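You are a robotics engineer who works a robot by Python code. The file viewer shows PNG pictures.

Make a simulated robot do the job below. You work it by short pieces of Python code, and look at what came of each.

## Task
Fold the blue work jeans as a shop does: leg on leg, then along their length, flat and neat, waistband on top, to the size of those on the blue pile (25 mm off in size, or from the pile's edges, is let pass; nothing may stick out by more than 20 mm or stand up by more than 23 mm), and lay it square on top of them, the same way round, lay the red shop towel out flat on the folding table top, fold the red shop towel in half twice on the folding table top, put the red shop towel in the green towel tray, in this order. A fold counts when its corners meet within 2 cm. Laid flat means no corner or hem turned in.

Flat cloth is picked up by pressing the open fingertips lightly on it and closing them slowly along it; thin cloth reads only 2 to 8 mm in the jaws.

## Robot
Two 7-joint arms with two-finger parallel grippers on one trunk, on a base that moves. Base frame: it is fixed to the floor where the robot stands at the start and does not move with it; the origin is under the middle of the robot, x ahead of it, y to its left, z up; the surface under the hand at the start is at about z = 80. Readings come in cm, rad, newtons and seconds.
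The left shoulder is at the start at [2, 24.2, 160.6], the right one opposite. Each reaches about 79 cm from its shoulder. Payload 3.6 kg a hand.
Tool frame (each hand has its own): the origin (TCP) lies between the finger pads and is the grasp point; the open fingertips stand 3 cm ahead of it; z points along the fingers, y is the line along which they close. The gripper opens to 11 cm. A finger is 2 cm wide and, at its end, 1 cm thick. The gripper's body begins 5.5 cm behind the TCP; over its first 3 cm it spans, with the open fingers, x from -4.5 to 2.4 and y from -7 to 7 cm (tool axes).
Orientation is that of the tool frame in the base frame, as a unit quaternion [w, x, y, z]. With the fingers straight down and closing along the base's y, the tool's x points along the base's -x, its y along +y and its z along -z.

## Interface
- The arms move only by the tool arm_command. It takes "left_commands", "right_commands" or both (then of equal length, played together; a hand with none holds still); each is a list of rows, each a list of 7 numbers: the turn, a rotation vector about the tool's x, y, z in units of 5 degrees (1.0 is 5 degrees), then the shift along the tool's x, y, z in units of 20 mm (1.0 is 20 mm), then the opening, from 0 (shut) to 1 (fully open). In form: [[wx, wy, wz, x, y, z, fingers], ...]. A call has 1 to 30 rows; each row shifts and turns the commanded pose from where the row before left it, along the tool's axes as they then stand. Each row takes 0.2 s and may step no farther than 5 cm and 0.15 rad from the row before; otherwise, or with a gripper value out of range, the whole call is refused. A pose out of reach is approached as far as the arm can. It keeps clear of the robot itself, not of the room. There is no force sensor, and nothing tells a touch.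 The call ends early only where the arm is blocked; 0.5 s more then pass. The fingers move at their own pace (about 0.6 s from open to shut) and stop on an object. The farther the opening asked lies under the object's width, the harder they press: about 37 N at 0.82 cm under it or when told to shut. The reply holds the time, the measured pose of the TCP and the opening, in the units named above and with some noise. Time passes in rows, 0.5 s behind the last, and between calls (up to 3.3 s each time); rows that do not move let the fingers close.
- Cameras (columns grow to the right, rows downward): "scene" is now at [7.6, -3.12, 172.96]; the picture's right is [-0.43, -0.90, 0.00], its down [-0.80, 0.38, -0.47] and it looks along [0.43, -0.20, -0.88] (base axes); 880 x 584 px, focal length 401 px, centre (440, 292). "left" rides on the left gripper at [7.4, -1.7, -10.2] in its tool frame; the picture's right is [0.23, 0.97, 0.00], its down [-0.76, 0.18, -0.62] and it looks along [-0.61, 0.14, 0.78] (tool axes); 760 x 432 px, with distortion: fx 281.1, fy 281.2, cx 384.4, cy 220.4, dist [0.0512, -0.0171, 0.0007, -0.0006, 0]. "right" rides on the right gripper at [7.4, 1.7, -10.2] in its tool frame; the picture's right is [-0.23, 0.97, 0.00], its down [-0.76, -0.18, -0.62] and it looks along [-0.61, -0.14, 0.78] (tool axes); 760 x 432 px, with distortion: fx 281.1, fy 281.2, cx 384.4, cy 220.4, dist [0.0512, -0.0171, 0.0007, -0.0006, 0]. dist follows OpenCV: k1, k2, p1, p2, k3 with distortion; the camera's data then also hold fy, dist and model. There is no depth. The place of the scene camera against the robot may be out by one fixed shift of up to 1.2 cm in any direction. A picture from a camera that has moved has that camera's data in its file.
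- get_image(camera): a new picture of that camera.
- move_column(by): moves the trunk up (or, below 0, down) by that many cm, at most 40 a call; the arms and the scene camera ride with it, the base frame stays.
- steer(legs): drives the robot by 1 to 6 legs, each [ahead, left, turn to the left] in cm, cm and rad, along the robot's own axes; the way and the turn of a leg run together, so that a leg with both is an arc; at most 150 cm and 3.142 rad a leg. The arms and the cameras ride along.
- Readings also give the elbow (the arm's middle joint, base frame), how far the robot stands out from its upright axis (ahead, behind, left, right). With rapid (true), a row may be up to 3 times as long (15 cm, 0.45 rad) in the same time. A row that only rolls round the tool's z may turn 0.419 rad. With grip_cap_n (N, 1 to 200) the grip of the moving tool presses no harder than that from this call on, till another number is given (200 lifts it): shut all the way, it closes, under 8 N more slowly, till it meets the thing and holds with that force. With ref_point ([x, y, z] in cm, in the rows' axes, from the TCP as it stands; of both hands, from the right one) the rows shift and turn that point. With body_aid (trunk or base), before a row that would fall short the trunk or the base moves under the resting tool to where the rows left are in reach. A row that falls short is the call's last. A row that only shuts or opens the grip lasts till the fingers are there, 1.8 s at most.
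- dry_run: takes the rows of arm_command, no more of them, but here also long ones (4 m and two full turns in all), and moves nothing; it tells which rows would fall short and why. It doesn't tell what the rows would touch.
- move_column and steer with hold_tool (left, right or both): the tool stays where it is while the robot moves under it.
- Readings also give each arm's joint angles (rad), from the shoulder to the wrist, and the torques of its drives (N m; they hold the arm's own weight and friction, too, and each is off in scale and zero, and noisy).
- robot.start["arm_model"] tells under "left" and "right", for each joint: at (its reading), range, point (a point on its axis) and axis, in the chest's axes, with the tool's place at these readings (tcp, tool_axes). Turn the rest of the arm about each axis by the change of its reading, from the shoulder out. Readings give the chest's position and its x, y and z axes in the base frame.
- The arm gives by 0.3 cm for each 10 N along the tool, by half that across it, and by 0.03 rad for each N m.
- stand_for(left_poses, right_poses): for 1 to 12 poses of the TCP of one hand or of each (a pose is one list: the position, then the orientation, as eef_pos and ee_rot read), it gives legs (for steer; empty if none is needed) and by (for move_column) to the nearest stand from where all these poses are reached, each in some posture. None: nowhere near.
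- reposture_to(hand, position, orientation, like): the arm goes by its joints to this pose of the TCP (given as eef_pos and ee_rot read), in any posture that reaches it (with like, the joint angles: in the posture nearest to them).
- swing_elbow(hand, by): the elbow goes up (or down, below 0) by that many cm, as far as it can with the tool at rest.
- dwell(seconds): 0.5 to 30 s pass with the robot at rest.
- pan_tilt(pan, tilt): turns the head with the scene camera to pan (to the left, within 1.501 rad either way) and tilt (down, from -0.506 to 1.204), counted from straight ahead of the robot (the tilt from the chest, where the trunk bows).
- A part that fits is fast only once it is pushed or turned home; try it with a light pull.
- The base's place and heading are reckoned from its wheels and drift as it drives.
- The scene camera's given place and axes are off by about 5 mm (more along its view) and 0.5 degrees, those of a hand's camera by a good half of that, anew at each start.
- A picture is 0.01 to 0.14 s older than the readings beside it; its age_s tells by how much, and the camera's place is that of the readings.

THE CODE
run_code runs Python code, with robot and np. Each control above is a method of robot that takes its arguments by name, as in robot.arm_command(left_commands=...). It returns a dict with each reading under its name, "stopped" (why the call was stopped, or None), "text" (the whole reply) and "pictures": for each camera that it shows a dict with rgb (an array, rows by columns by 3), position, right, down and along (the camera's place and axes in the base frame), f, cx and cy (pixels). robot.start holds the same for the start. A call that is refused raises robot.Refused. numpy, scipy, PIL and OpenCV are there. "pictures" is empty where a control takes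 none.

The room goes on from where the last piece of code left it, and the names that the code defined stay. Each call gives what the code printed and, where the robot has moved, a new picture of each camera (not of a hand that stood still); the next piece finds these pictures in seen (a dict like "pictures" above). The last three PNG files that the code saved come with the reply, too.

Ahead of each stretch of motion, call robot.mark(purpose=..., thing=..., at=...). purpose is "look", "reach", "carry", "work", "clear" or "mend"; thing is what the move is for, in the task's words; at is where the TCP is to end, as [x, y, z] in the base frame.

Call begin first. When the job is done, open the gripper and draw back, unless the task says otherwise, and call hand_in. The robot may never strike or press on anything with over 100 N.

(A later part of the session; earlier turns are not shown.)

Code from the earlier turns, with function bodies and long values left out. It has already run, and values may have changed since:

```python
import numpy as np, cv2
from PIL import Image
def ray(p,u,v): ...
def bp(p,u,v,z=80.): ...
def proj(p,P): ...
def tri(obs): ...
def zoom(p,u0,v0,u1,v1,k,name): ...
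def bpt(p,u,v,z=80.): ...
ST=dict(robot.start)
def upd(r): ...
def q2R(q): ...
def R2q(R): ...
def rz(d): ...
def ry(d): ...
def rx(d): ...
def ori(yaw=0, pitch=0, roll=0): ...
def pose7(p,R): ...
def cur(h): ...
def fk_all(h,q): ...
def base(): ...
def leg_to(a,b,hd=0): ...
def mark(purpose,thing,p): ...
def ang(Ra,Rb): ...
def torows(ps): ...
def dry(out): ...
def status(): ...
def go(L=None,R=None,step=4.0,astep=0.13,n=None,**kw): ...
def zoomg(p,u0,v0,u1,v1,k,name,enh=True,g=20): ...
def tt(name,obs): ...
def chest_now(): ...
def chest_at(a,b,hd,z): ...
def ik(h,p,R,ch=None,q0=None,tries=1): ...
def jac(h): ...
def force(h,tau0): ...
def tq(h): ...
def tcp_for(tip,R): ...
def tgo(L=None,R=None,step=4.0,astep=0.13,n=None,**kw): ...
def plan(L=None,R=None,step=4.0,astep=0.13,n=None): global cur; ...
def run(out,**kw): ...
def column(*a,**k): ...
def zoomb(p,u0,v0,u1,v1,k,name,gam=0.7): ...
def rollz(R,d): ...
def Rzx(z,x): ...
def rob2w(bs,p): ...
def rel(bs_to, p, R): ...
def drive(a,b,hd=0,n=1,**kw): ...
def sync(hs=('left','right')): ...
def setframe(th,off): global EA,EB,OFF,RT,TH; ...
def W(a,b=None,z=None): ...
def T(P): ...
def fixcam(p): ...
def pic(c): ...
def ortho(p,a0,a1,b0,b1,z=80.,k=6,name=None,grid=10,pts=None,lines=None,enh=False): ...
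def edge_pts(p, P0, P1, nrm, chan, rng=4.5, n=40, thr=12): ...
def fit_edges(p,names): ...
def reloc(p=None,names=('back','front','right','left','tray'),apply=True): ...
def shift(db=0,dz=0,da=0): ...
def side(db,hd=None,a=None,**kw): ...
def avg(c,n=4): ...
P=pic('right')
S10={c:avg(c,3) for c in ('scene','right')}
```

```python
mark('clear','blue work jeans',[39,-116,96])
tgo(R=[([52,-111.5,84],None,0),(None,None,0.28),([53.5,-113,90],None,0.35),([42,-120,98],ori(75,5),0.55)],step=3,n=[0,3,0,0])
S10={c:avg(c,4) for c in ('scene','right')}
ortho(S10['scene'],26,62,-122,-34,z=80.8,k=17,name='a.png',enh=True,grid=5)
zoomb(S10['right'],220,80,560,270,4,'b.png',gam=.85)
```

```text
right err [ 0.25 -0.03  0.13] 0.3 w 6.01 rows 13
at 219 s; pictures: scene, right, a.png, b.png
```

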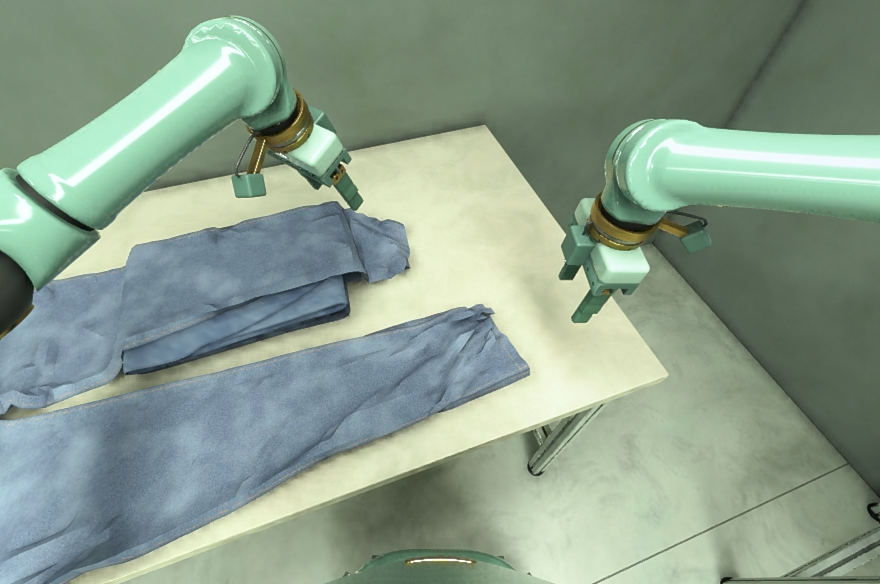

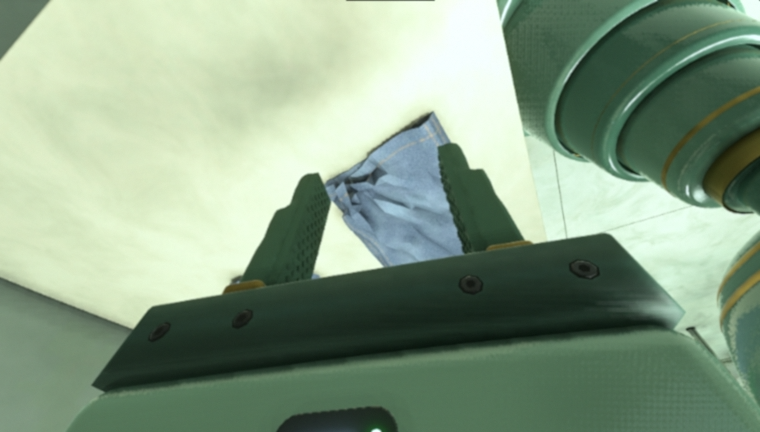

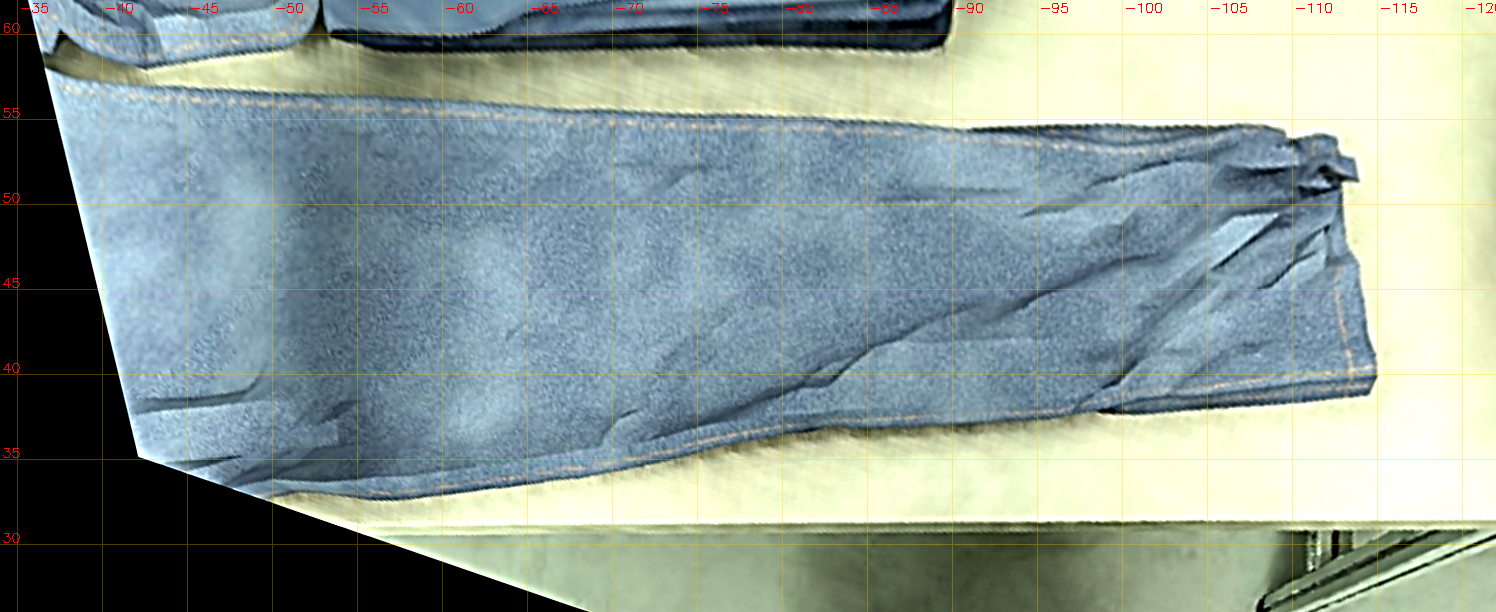

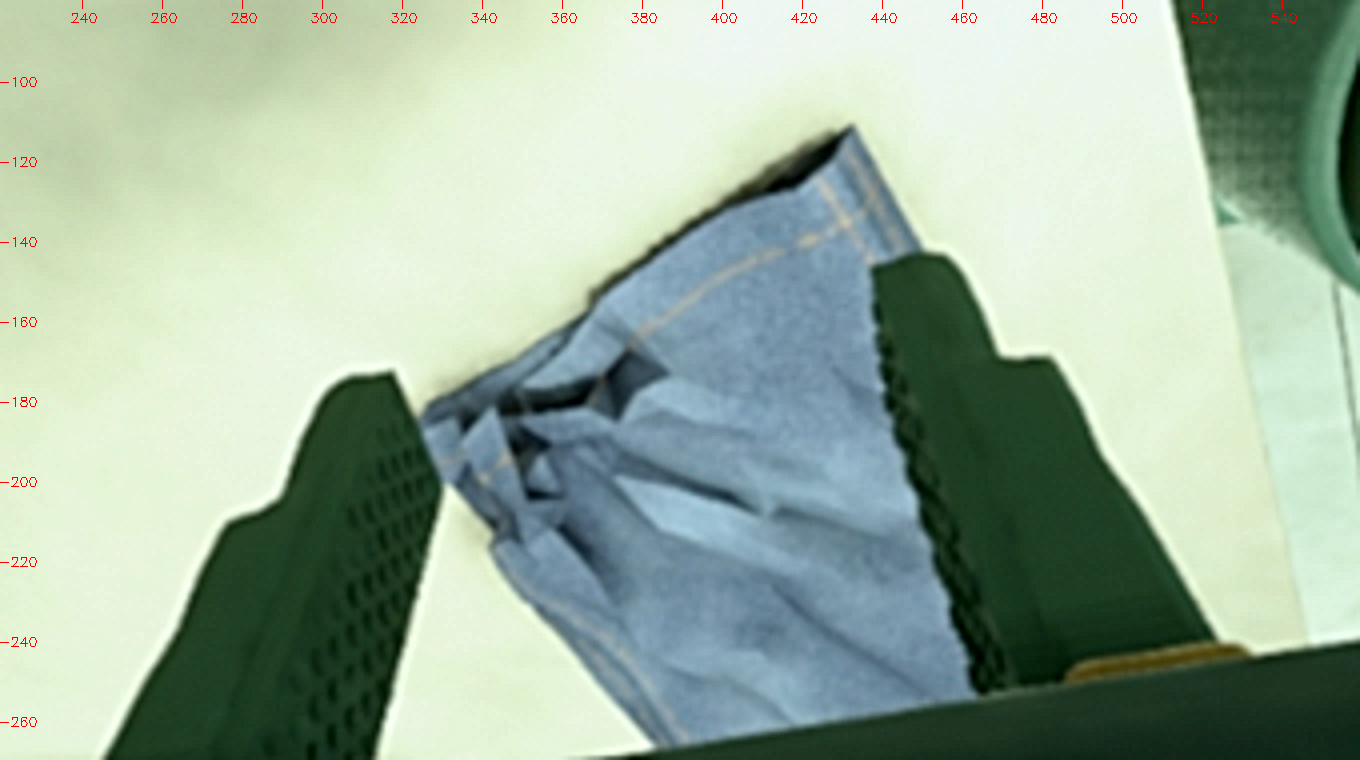

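```python
def tip2tcp(a,b,R,h=0.3,press=0.25):
    # TCP that puts the finger ends on a surface h above the table, pressed in by press
    low=abs(R[2,0])*1.0
    return np.array([a,b,80+h+low-press])-3*R[:,2]
mark('reach','blue work jeans',[53,-111,83])
drive(5.5,-100,-25)
p=reloc(names=('back','front','right'))
ortho(p,30,60,-122,-90,z=80.8,k=25,name='a.png',enh=True,grid=5)
RL=ori(6,-8); RR=ori(6,18)
pl=tip2tcp(53,-111,RL); pr=tip2tcp(39.9,-112.8,RR)
tgo(L=[(pl+[3,2,12],ori(-10,-5),0.5),(pl+[0,0,5],RL,0.5)],R=[(pr+[-2,-3,10],ori(25,15),0.5),(pr+[0,0,5],RR,0.5)],step=4)
status()
```

```text
base [  6.  -99.8 -24.6] None
fit [-0.1  -0.05  0.09]  back:8/9 med 0.27 front:8/8 med 0.09 right:40/40 med -0.00
base now [  5.9 -99.7 -24.7]
left err [ 0.01  0.24 -0.16] 0.1 w 5.47 rows 11
right err [-0.08 -0.11 -0.05] 0.2 w 5.57 rows 11
left [  53.4 -110.7   88. ] z [-0.14 -0.02 -0.99] y [-0.1   0.99 -0.  ] w 5.47 q [ 1.08  0.35 -1.3   1.31  1.74 -1.8   2.  ] elb [ 47. -83. 111.]
right [  38.9 -113.    88.2] z [ 0.31  0.03 -0.95] y [-0.11  0.99 -0.  ] w 5.57 q [ 1.28  0.24 -1.89  1.89  1.19 -1.46  1.74] elb [  24. -140.  115.]
base [  5.9 -99.7 -24.7] chest [   8.4 -100.9  127. ] t 224.2
at 224 s; pictures: scene, right, left, a.png
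```

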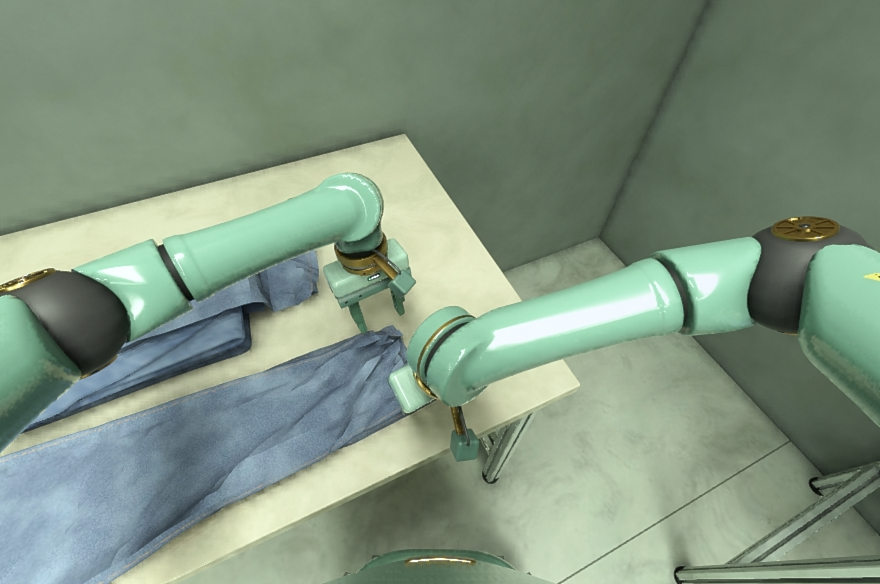

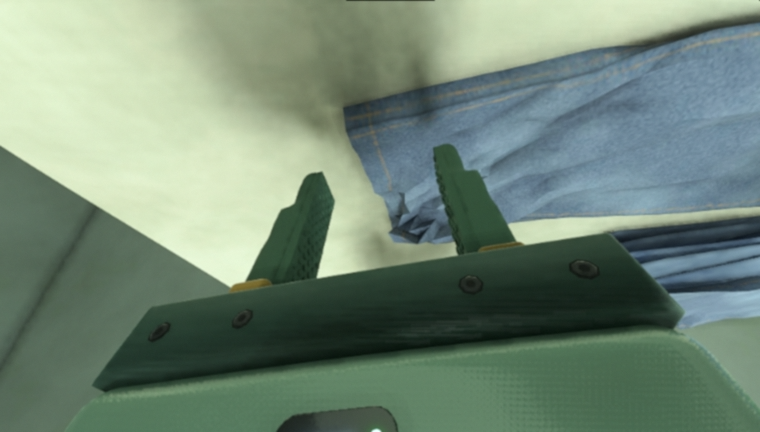

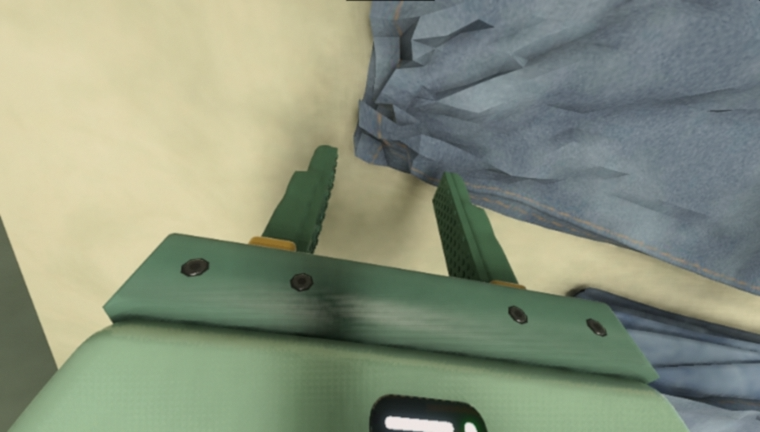

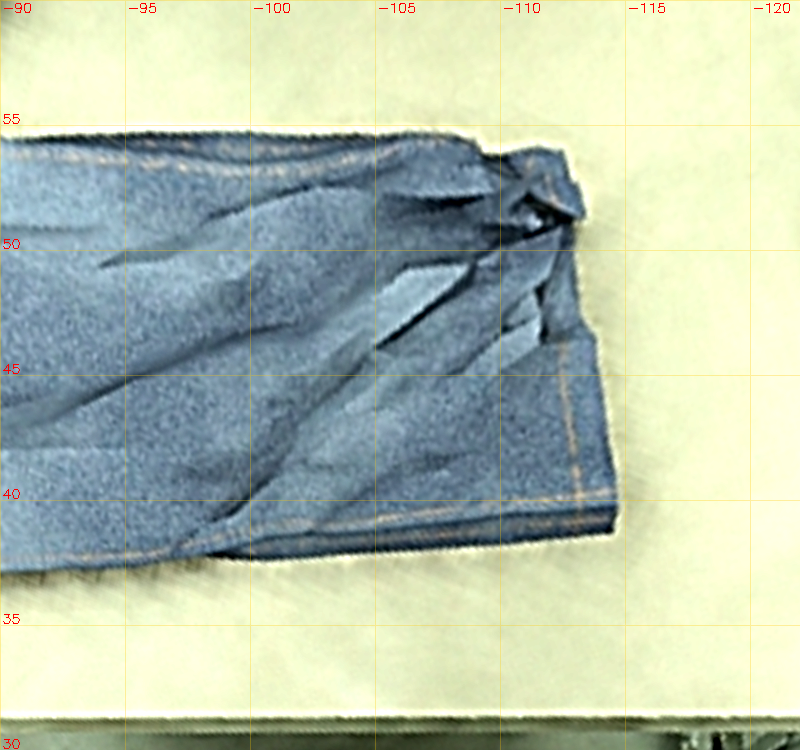

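```python
S11={c:avg(c,4) for c in ('left','right')}
zoomb(S11['left'],335,0,555,230,5,'a.png',gam=.8)
zoomb(S11['right'],335,90,475,255,7,'b.png',gam=.8)
print(bpt(S11['right'],344,108,80.6),bpt(S11['left'],355,157,80.6))
tt('inner corner',[(S11['right'],393,241),(S11['left'],355,157)])
```

```text
[  38.6 -114.9   80.6] [  54.  -112.5   80.6]
inner corner [  53.7 -113.    81.5] [(4.2, -0.1), (-6.3, -2.6)]
at 224 s; pictures: a.png, b.png
```

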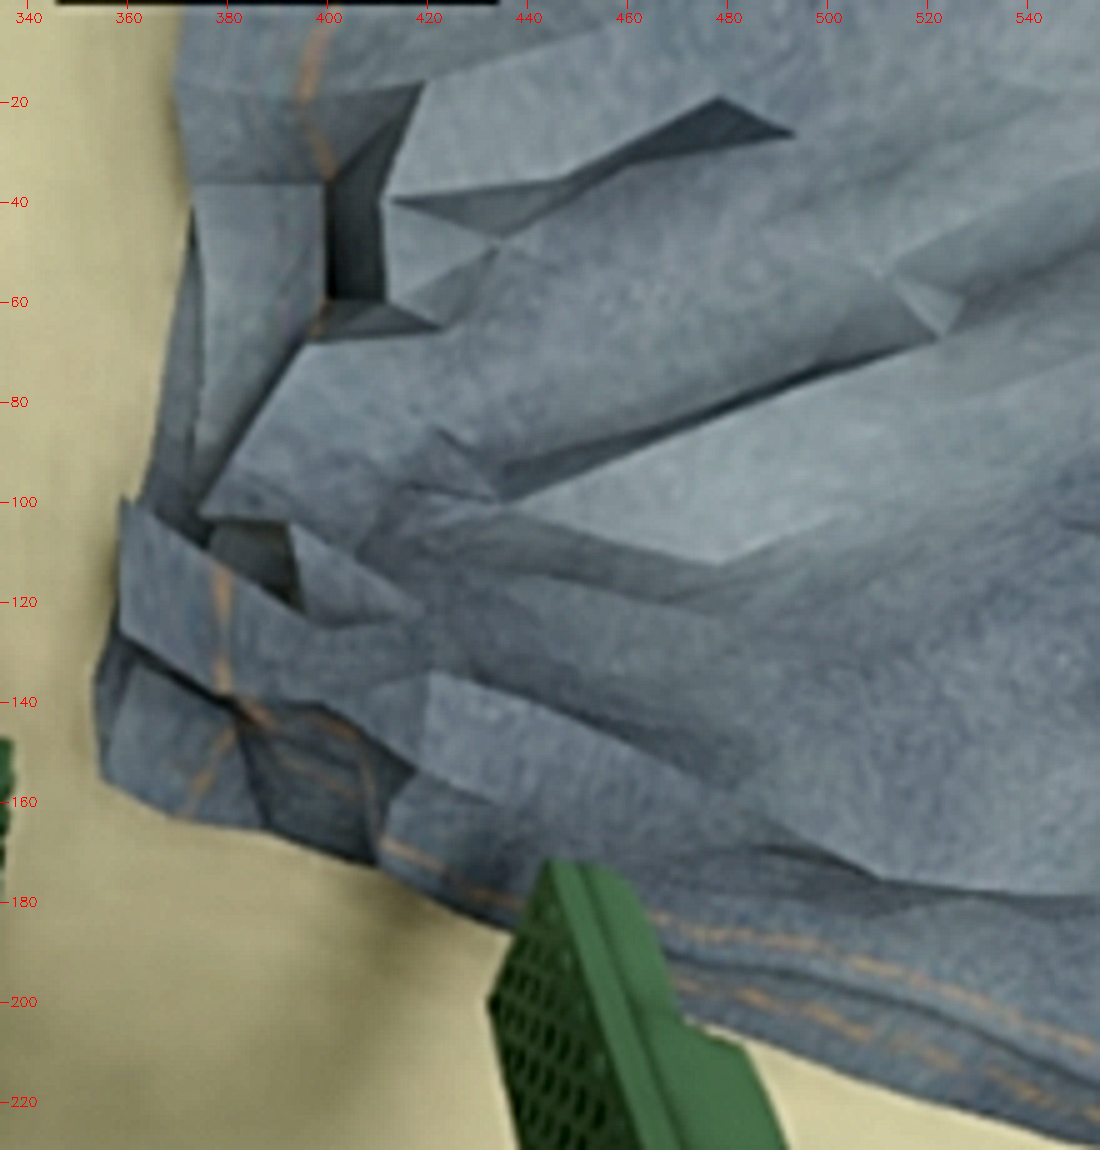

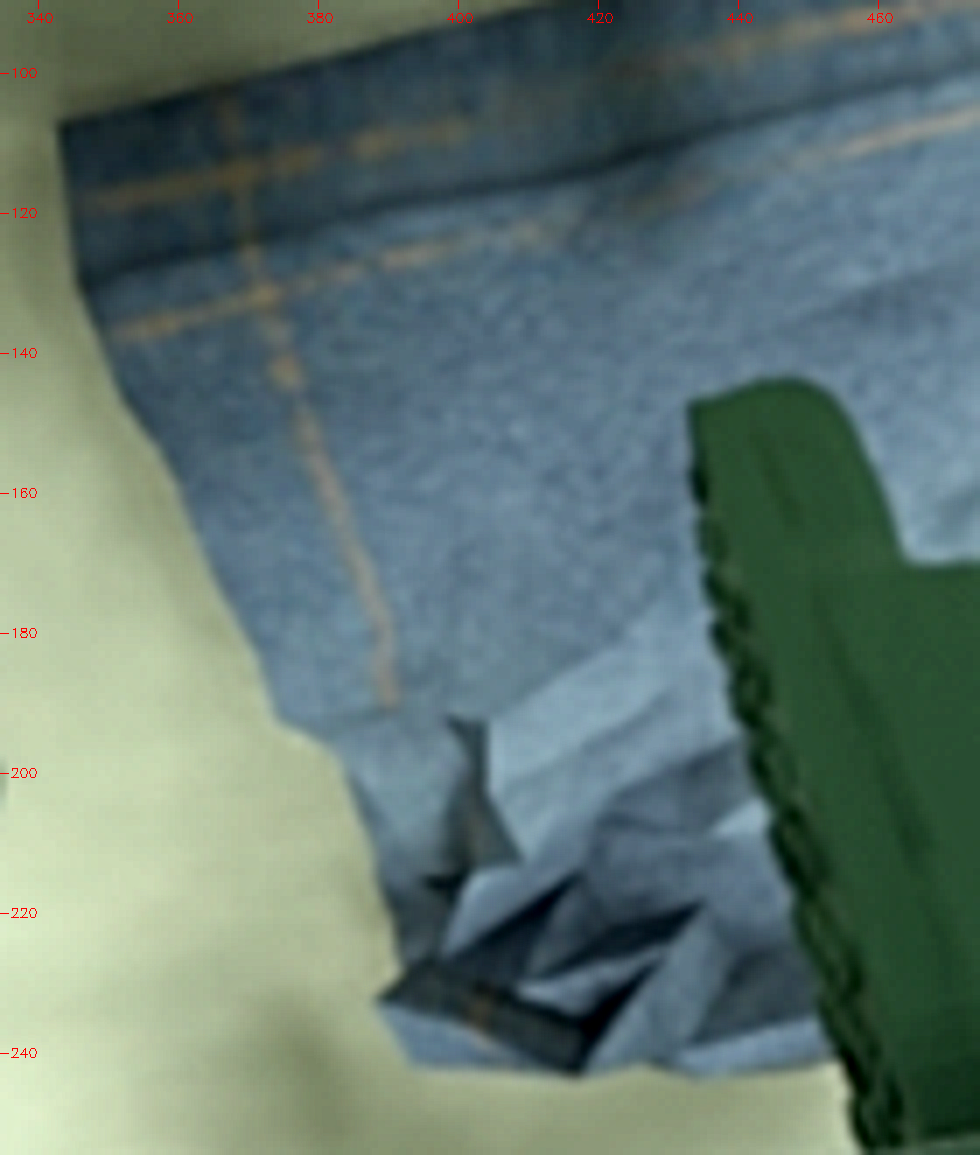

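```python
pl=tip2tcp(53.5,-111.5,RL); pr=tip2tcp(39.5,-113.7,RR)
t0={h:tq(h) for h in ('left','right')}
tgo(L=[(pl,RL,0.43)],R=[(pr,RR,0.43)],step=1.7)
for h in t0: print(h,cur(h)[0].round(2),force(h,t0[h]))
mark('work','blue work jeans',[53,-114,86])
d=np.array([-0.12,1.2,0])
go(L=[(pl+d,None,0),(None,None,0)],R=[(pr+d,None,0),(None,None,0)],n=[6,2])
tgo(L=[([53.3,-110.5,91],RL,0),([52.6,-109.5,99],RL,0)],R=[([37.6,-112.6,91],RR,0),([35.6,-111.5,99],RR,0)],step=2.5)
status()
```

```text
left err [-0.06  0.04  0.07] 0.5 w 4.72 rows 3
right err [-0.06 -0.11  0.08] 0.3 w 4.69 rows 3
left [  53.86 -111.42   83.23] [-0.3 -0.5  7.4]
right [  38.52 -113.91   83.29] [ 2.3  1.1 -3.2]
left err [ 0.09 -0.19  0.25] 0.2 w 0.41 rows 8
right err [-0.03  0.    0.04] 0.3 w 0.19 rows 8
left err [-0.27  0.04 -0.2 ] 0.5 w 0.41 rows 8
right err [0.21 0.09 0.07] 0.4 w 0.19 rows 8
left [  52.3 -109.5   98.8] z [-0.15 -0.01 -0.99] y [-0.1  1.   0. ] w 0.41 q [ 1.26  0.46 -1.31  1.57  2.04 -2.02  2.27] elb [ 50. -81. 116.]
right [  35.8 -111.4   99.1] z [ 0.31  0.03 -0.95] y [-0.11  0.99 -0.  ] w 0.19 q [ 1.52  0.23 -1.8   2.17  1.49 -1.67  1.99] elb [  26. -140.  122.]
base [  5.9 -99.7 -24.7] chest [   8.4 -100.8  126.9] t 229.3
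at 229 s; pictures: scene, right, left
```

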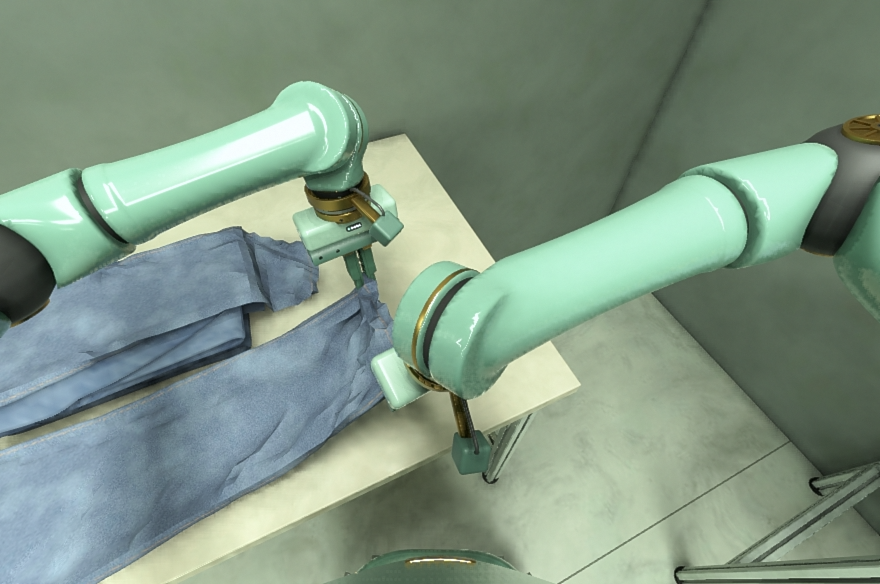

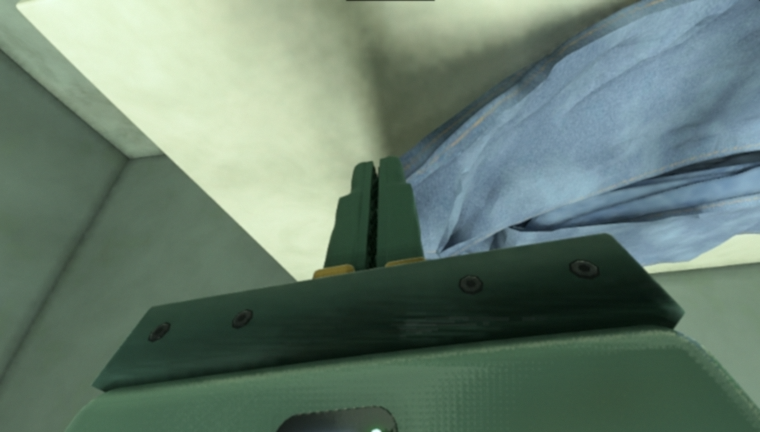

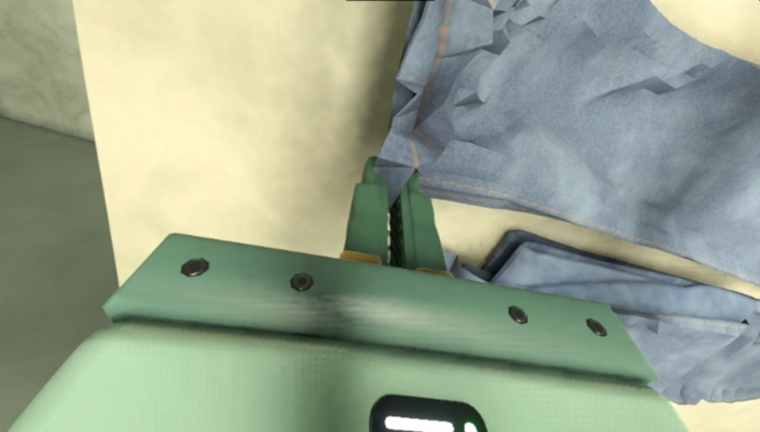

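```python
mark('mend','blue work jeans',[37,-113.5,83])
tgo(L=[([48,-111,97],RL,0),([50.5,-112,90],RL,0),([53,-113,85],RL,0)],R=[([31,-116,100],ori(20,22),0.45),([32,-116,97],ori(20,22),0.45),([34,-115,92],ori(10,20),0.45)],step=2.5)
status()
```

```text
left err [-0.12  0.01  0.05] 0.2 w 0.41 rows 9
right err [-0.23 -0.16 -0.19] 0.3 w 4.97 rows 9
left [  52.9 -113.    85. ] z [-0.14 -0.01 -0.99] y [-0.1   0.99  0.  ] w 0.41 q [ 1.03  0.24 -1.29  1.15  1.65 -1.75  1.92] elb [ 46. -86. 110.]
right [  33.8 -115.2   91.8] z [ 0.33  0.06 -0.94] y [-0.18  0.98 -0.  ] w 4.97 q [ 1.3   0.4  -1.88  2.18  1.17 -1.58  1.81] elb [  21. -144.  116.]
base [  5.9 -99.7 -24.7] chest [   8.4 -100.9  127.1] t 231.6
at 232 s; pictures: scene, right, left
```

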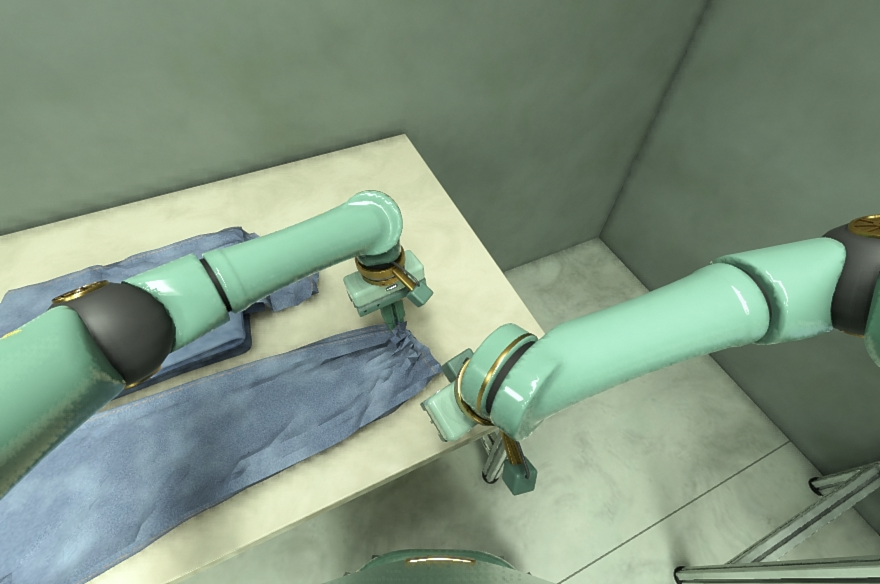

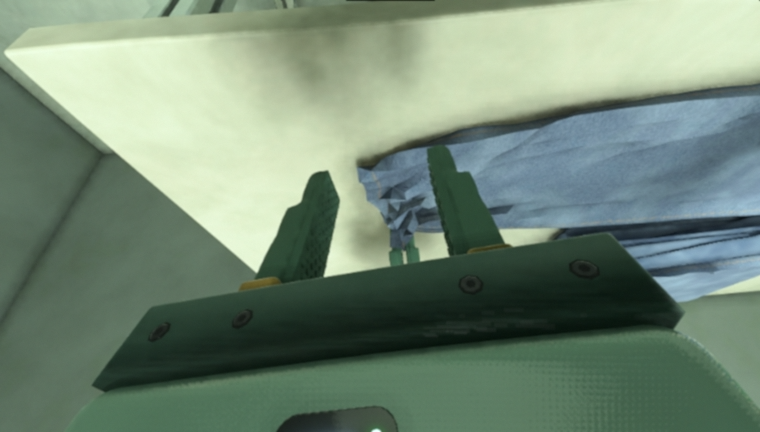

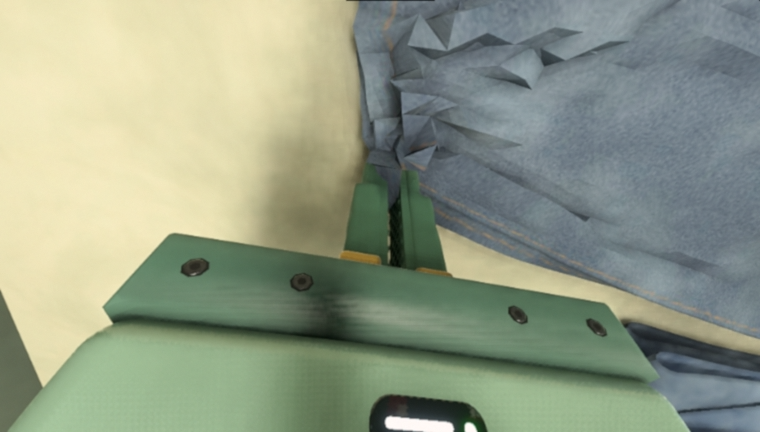

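```python
S12={c:avg(c,4) for c in ('left','right','scene')}
zoomb(S12['left'],335,0,635,230,5,'a.png',gam=.8)
zoomb(S12['right'],340,110,560,270,6,'b.png',gam=.8)
ortho(S12['scene'],30,60,-122,-75,z=80.8,k=28,name='c.png',enh=True,grid=5);
```

```text
at 232 s; pictures: a.png, b.png, c.png
```

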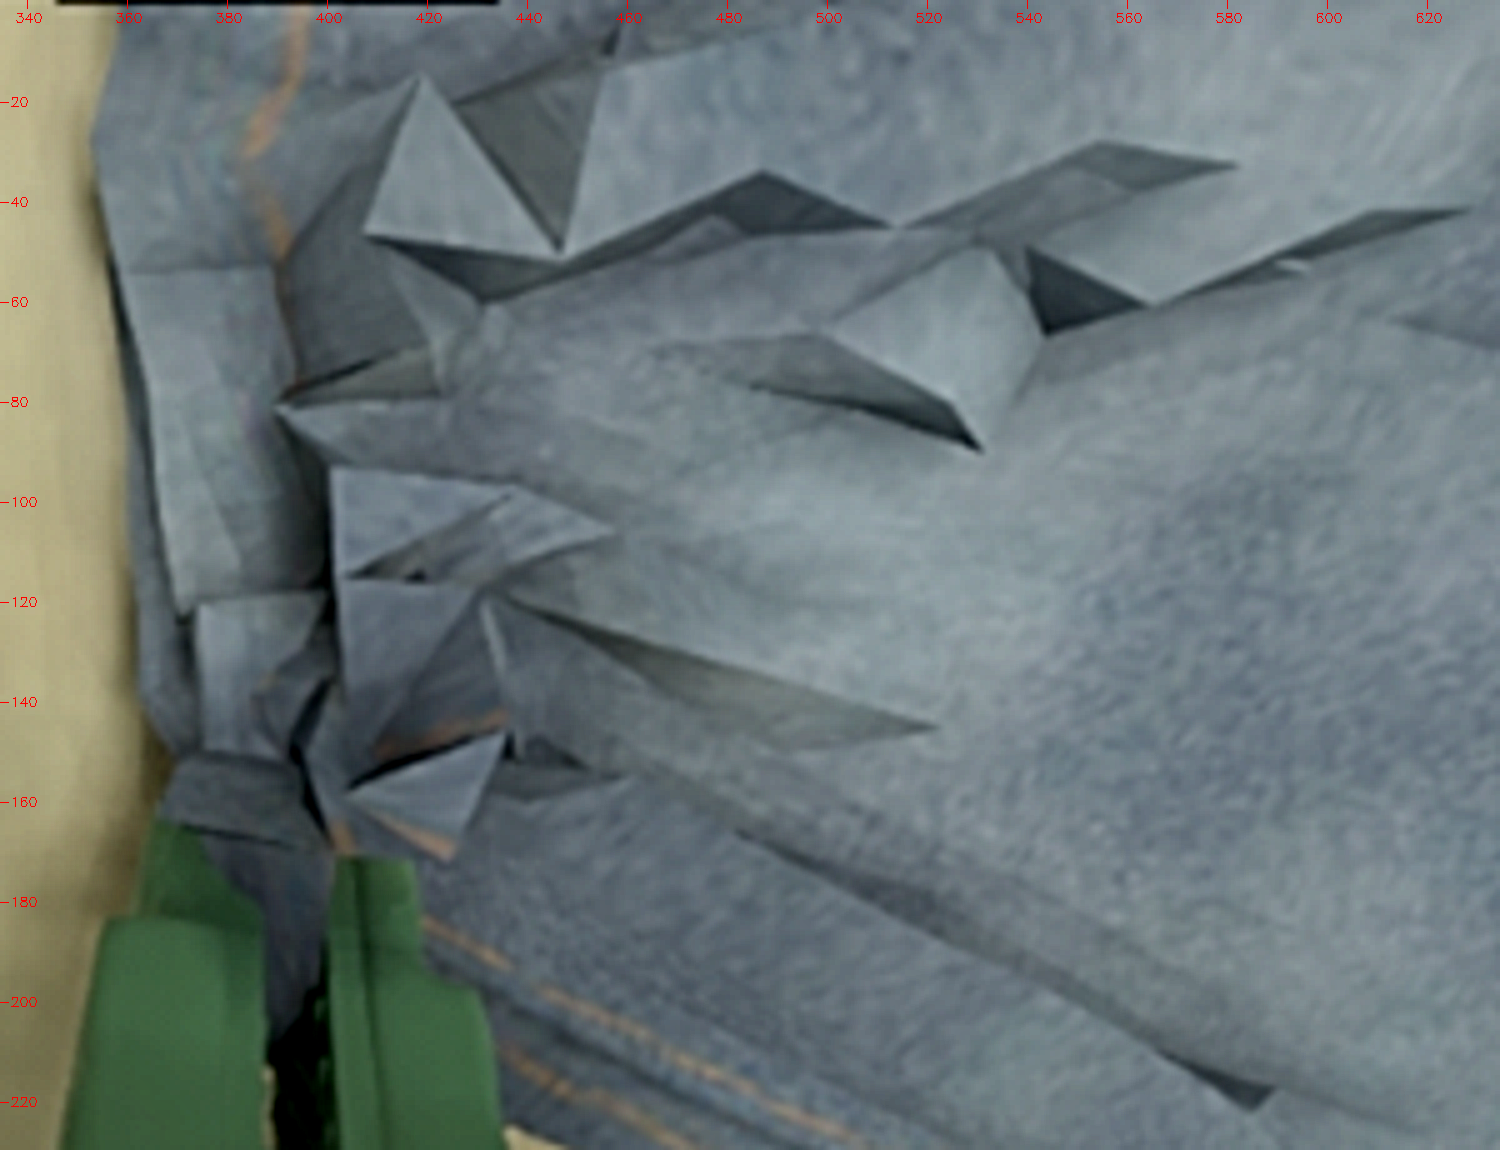

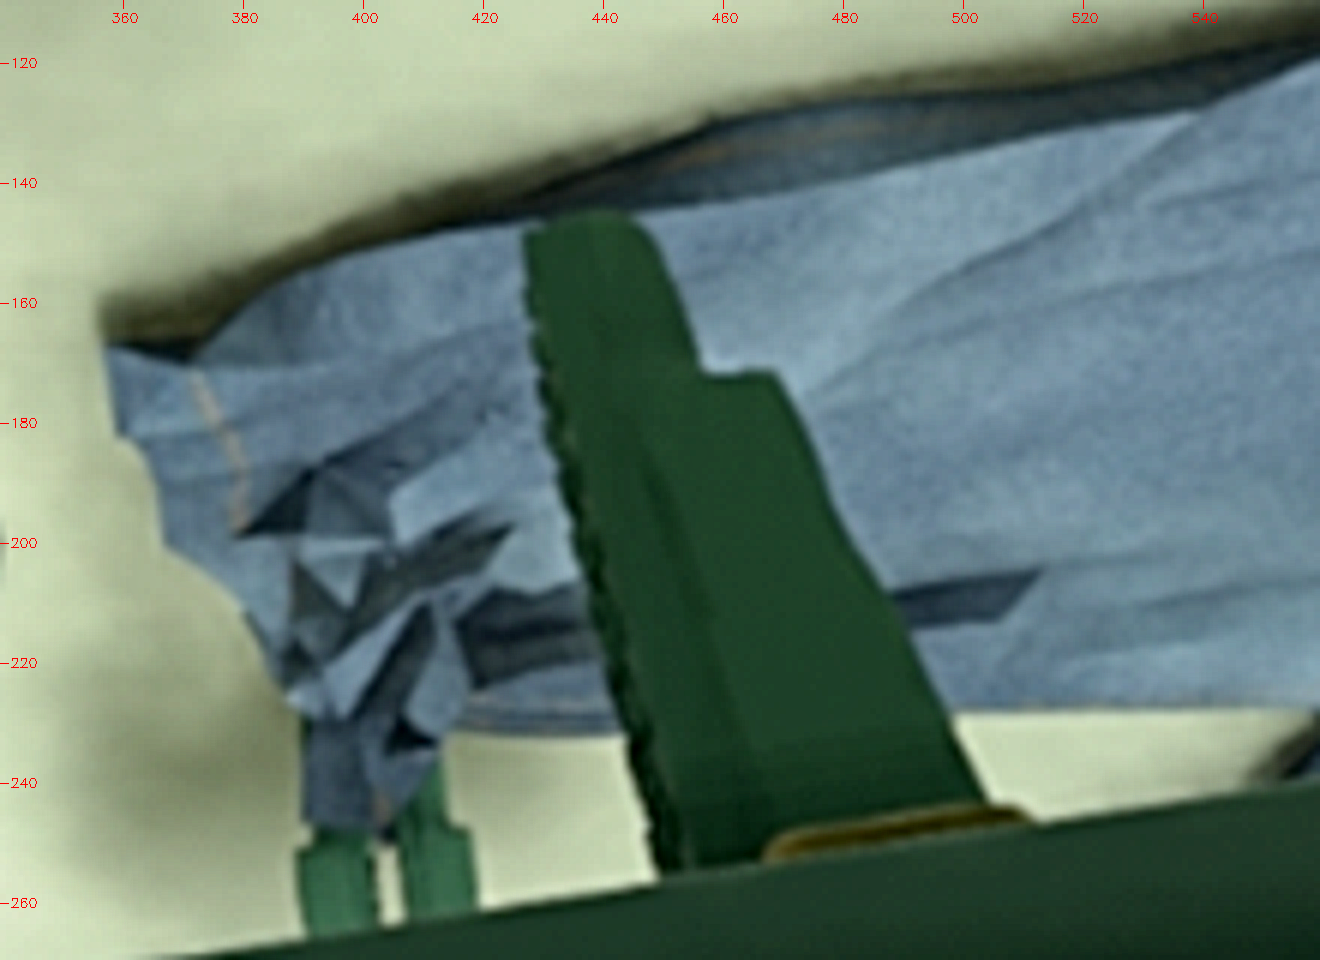

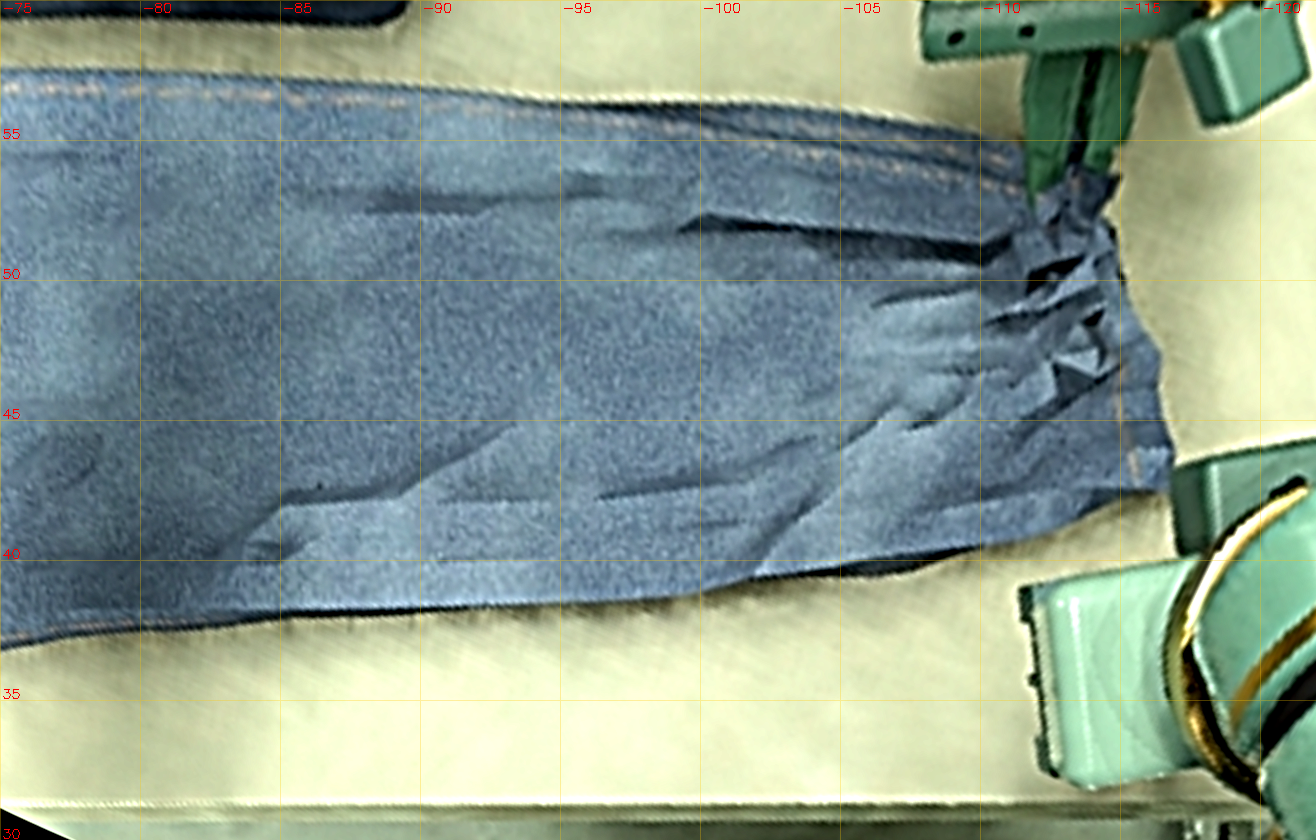

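```python
tgo(L=[([48,-110,97],RL,0),([44,-105.5,112],ori(0,0),0)],R=[([35,-122,97],ori(50,40),0.55),([42,-125,101],ori(85,62),0.6)],step=3)
status()
S13={c:pic(c) for c in ('left','right','scene')}
```

```text
left err [-0.15 -0.12  0.02] 0.2 w 0.41 rows 12
right err [ 0.1   0.07 -0.07] 0.4 w 6.54 rows 12
left [  43.9 -105.6  112. ] z [-0.  0. -1.] y [0. 1. 0.] w 0.41 q [ 1.63  0.57 -1.39  2.09  2.37 -2.14  2.68] elb [ 51. -78. 126.]
right [  42.1 -124.9  100.9] z [ 0.07  0.88 -0.47] y [-1.    0.08  0.  ] w 6.54 q [ 1.28  0.72 -1.55  1.53  2.76 -1.21 -1.23] elb [  14. -150.  118.]
base [  5.9 -99.7 -24.7] chest [   8.4 -101.   126.9] t 235.3
at 235 s; pictures: scene, right, left
```

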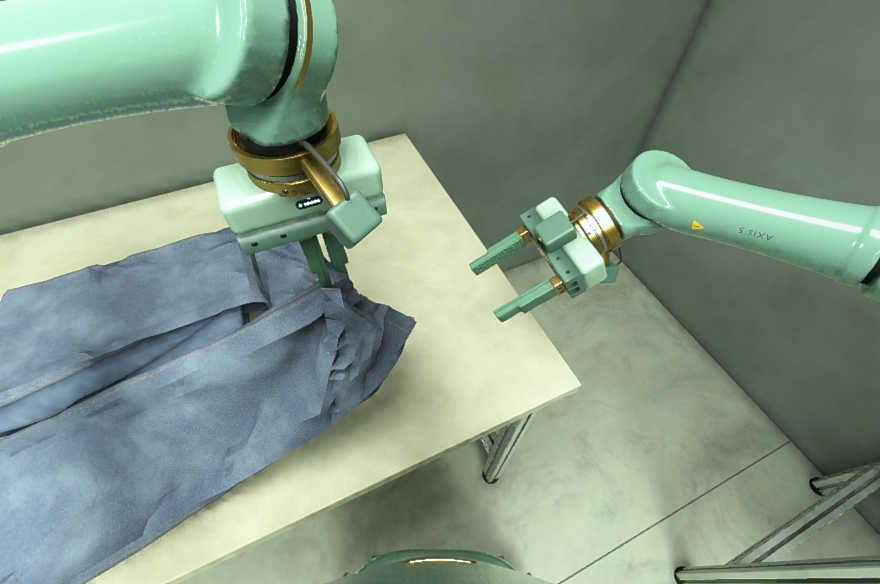

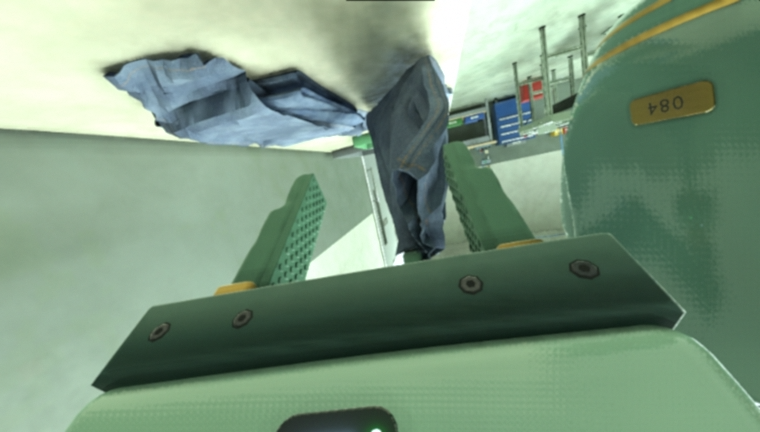

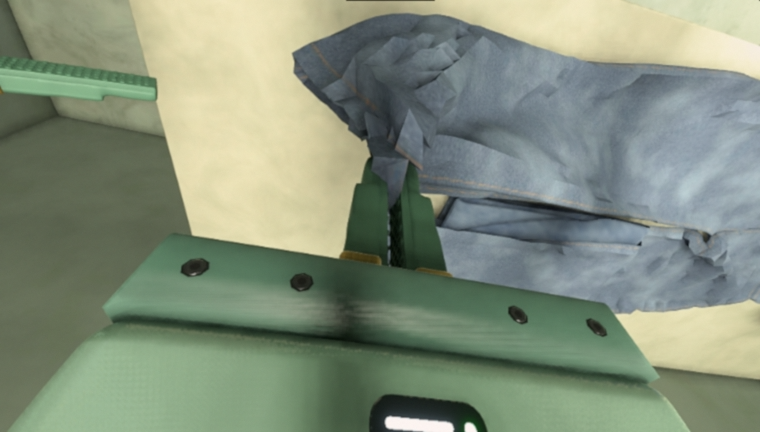

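```python
S13={c:pic(c) for c in ('left','right','scene')}
zoomb(S13['left'],280,0,520,210,5,'a.png',gam=.8)
zoomb(S13['right'],350,45,470,265,5,'b.png',gam=.7)
zoomb(S13['scene'],280,260,430,430,6,'c.png',gam=.8)
```

```text
at 236 s; pictures: a.png, b.png, c.png
```

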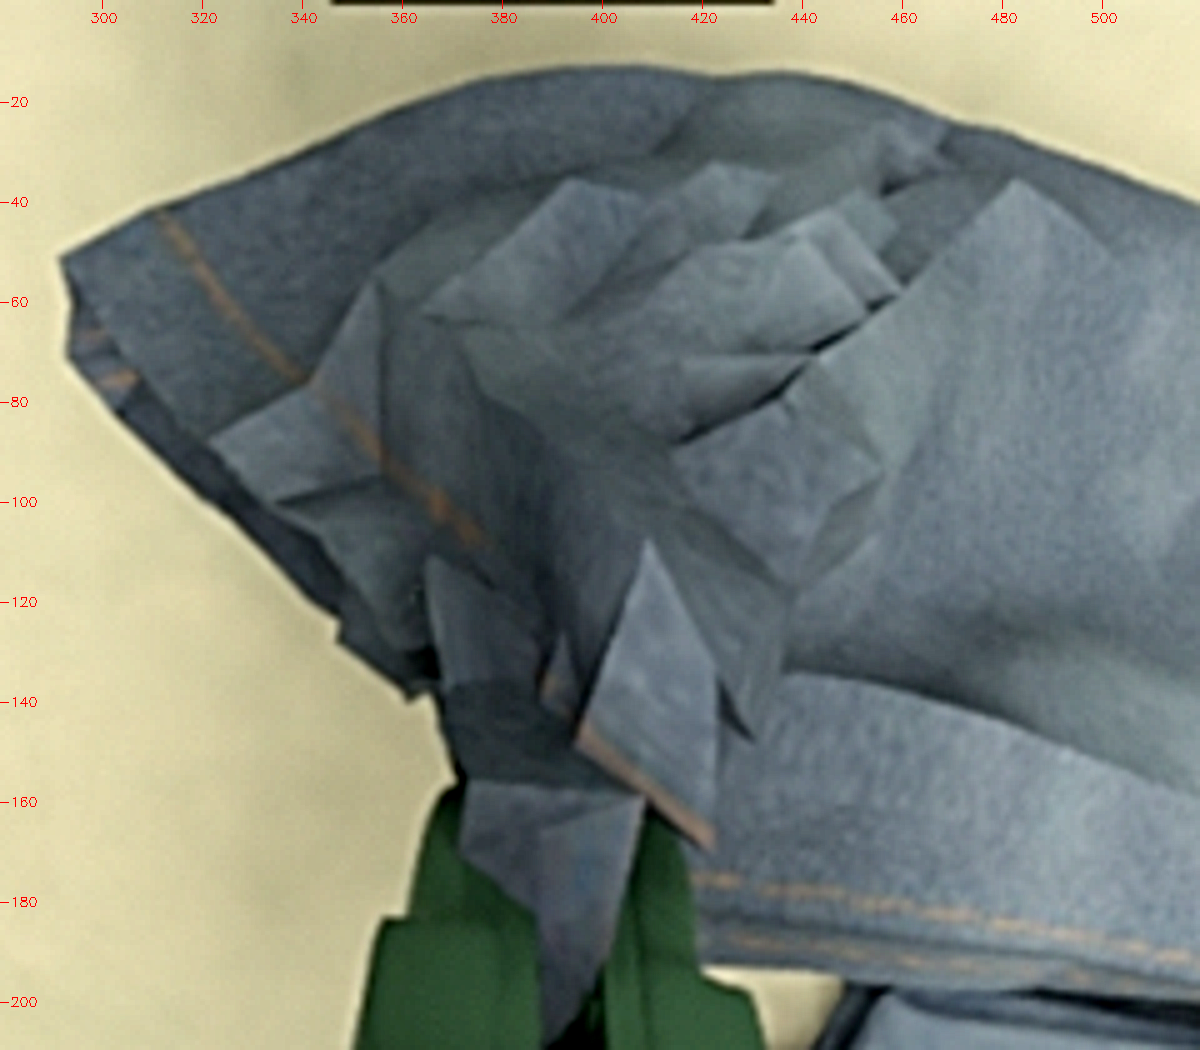

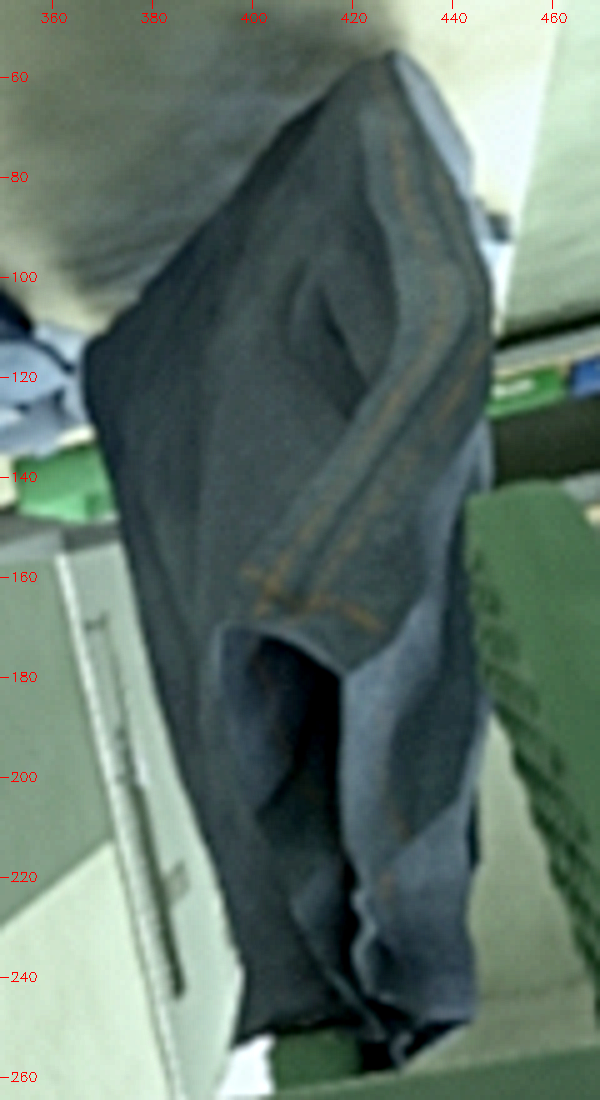

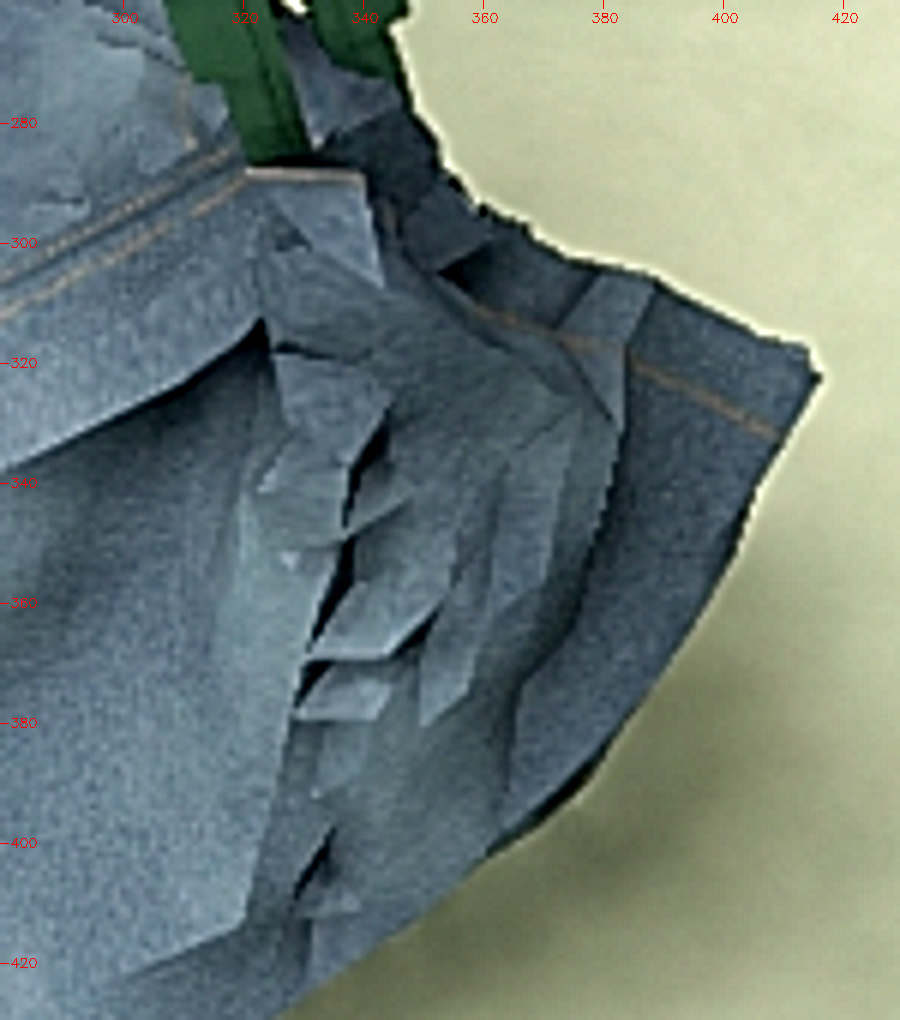

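```python
X=tt('seam end',[(S13['right'],401,170),(S13['left'],294,71)])
Y=tt('corner',[(S13['right'],419,179),(S13['left'],292,51),(S13['scene'],416,322)])
tt('seam 10 in',[(S13['right'],440,112),(S13['left'],400,13)])
```

```text
seam end [  42.4 -112.7   99.4] [(1.5, -0.8), (-0.5, 2.1)]
corner [  41.  -112.6  100.5] [(1.7, -0.6), (-1.2, 3.0), (-0.3, 0.5)]
seam 10 in [  38.  -105.8   94.5] [(4.1, -1.3), (-1.3, 6.8)]
at 236 s; pictures: none, as the robot has not moved
```

```python
RR=ori(88,55)
g=np.array([41.8,-112.5,101.0])
mark('reach','blue work jeans',g)
tgo(R=[(g-6*RR[:,2],RR,0.55),(g,RR,0.55)],step=3)
P=pic('right'); Image.fromarray(P['rgb']).save('a.png')
go(R=[(None,None,0),(None,None,0)],n=[3,2])
print(ST['right_gripper_width'])
mark('work','blue work jeans',[36,-114,86])
RR2=rollz(ori(80,42),55); RL=ori(0,-8)
tgo(L=[([51.5,-111,99],RL,0)],R=[([37.3,-114,98],RR2,0)],step=2.5)
status()
```

```text
right err [-0.17 -0.   -0.26] 0.5 w 6.05 rows 5
right err [-0.13 -0.01 -0.25] 0.4 w 0.37 rows 5
0.37
left err [ 0.   -0.3   0.13] 0.2 w 0.41 rows 9
right err [-0.08 -0.1  -0.03] 0.2 w 0.37 rows 9
left [  51.5 -111.3   99.1] z [-0.14 -0.   -0.99] y [ 0.  1. -0.] w 0.41 q [ 1.25  0.4  -1.28  1.55  2.04 -2.08  2.22] elb [ 50. -83. 116.]
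right [  37.2 -114.1   98. ] z [ 0.11  0.66 -0.75] y [-0.46  0.7   0.55] w 0.37 q [ 1.69  0.51 -2.11  1.98  2.03 -0.49  0.35] elb [  21. -147.  126.]
base [  5.9 -99.7 -24.7] chest [   8.5 -100.9  127.1] t 251.4
at 251 s; pictures: scene, right, left, a.png
```

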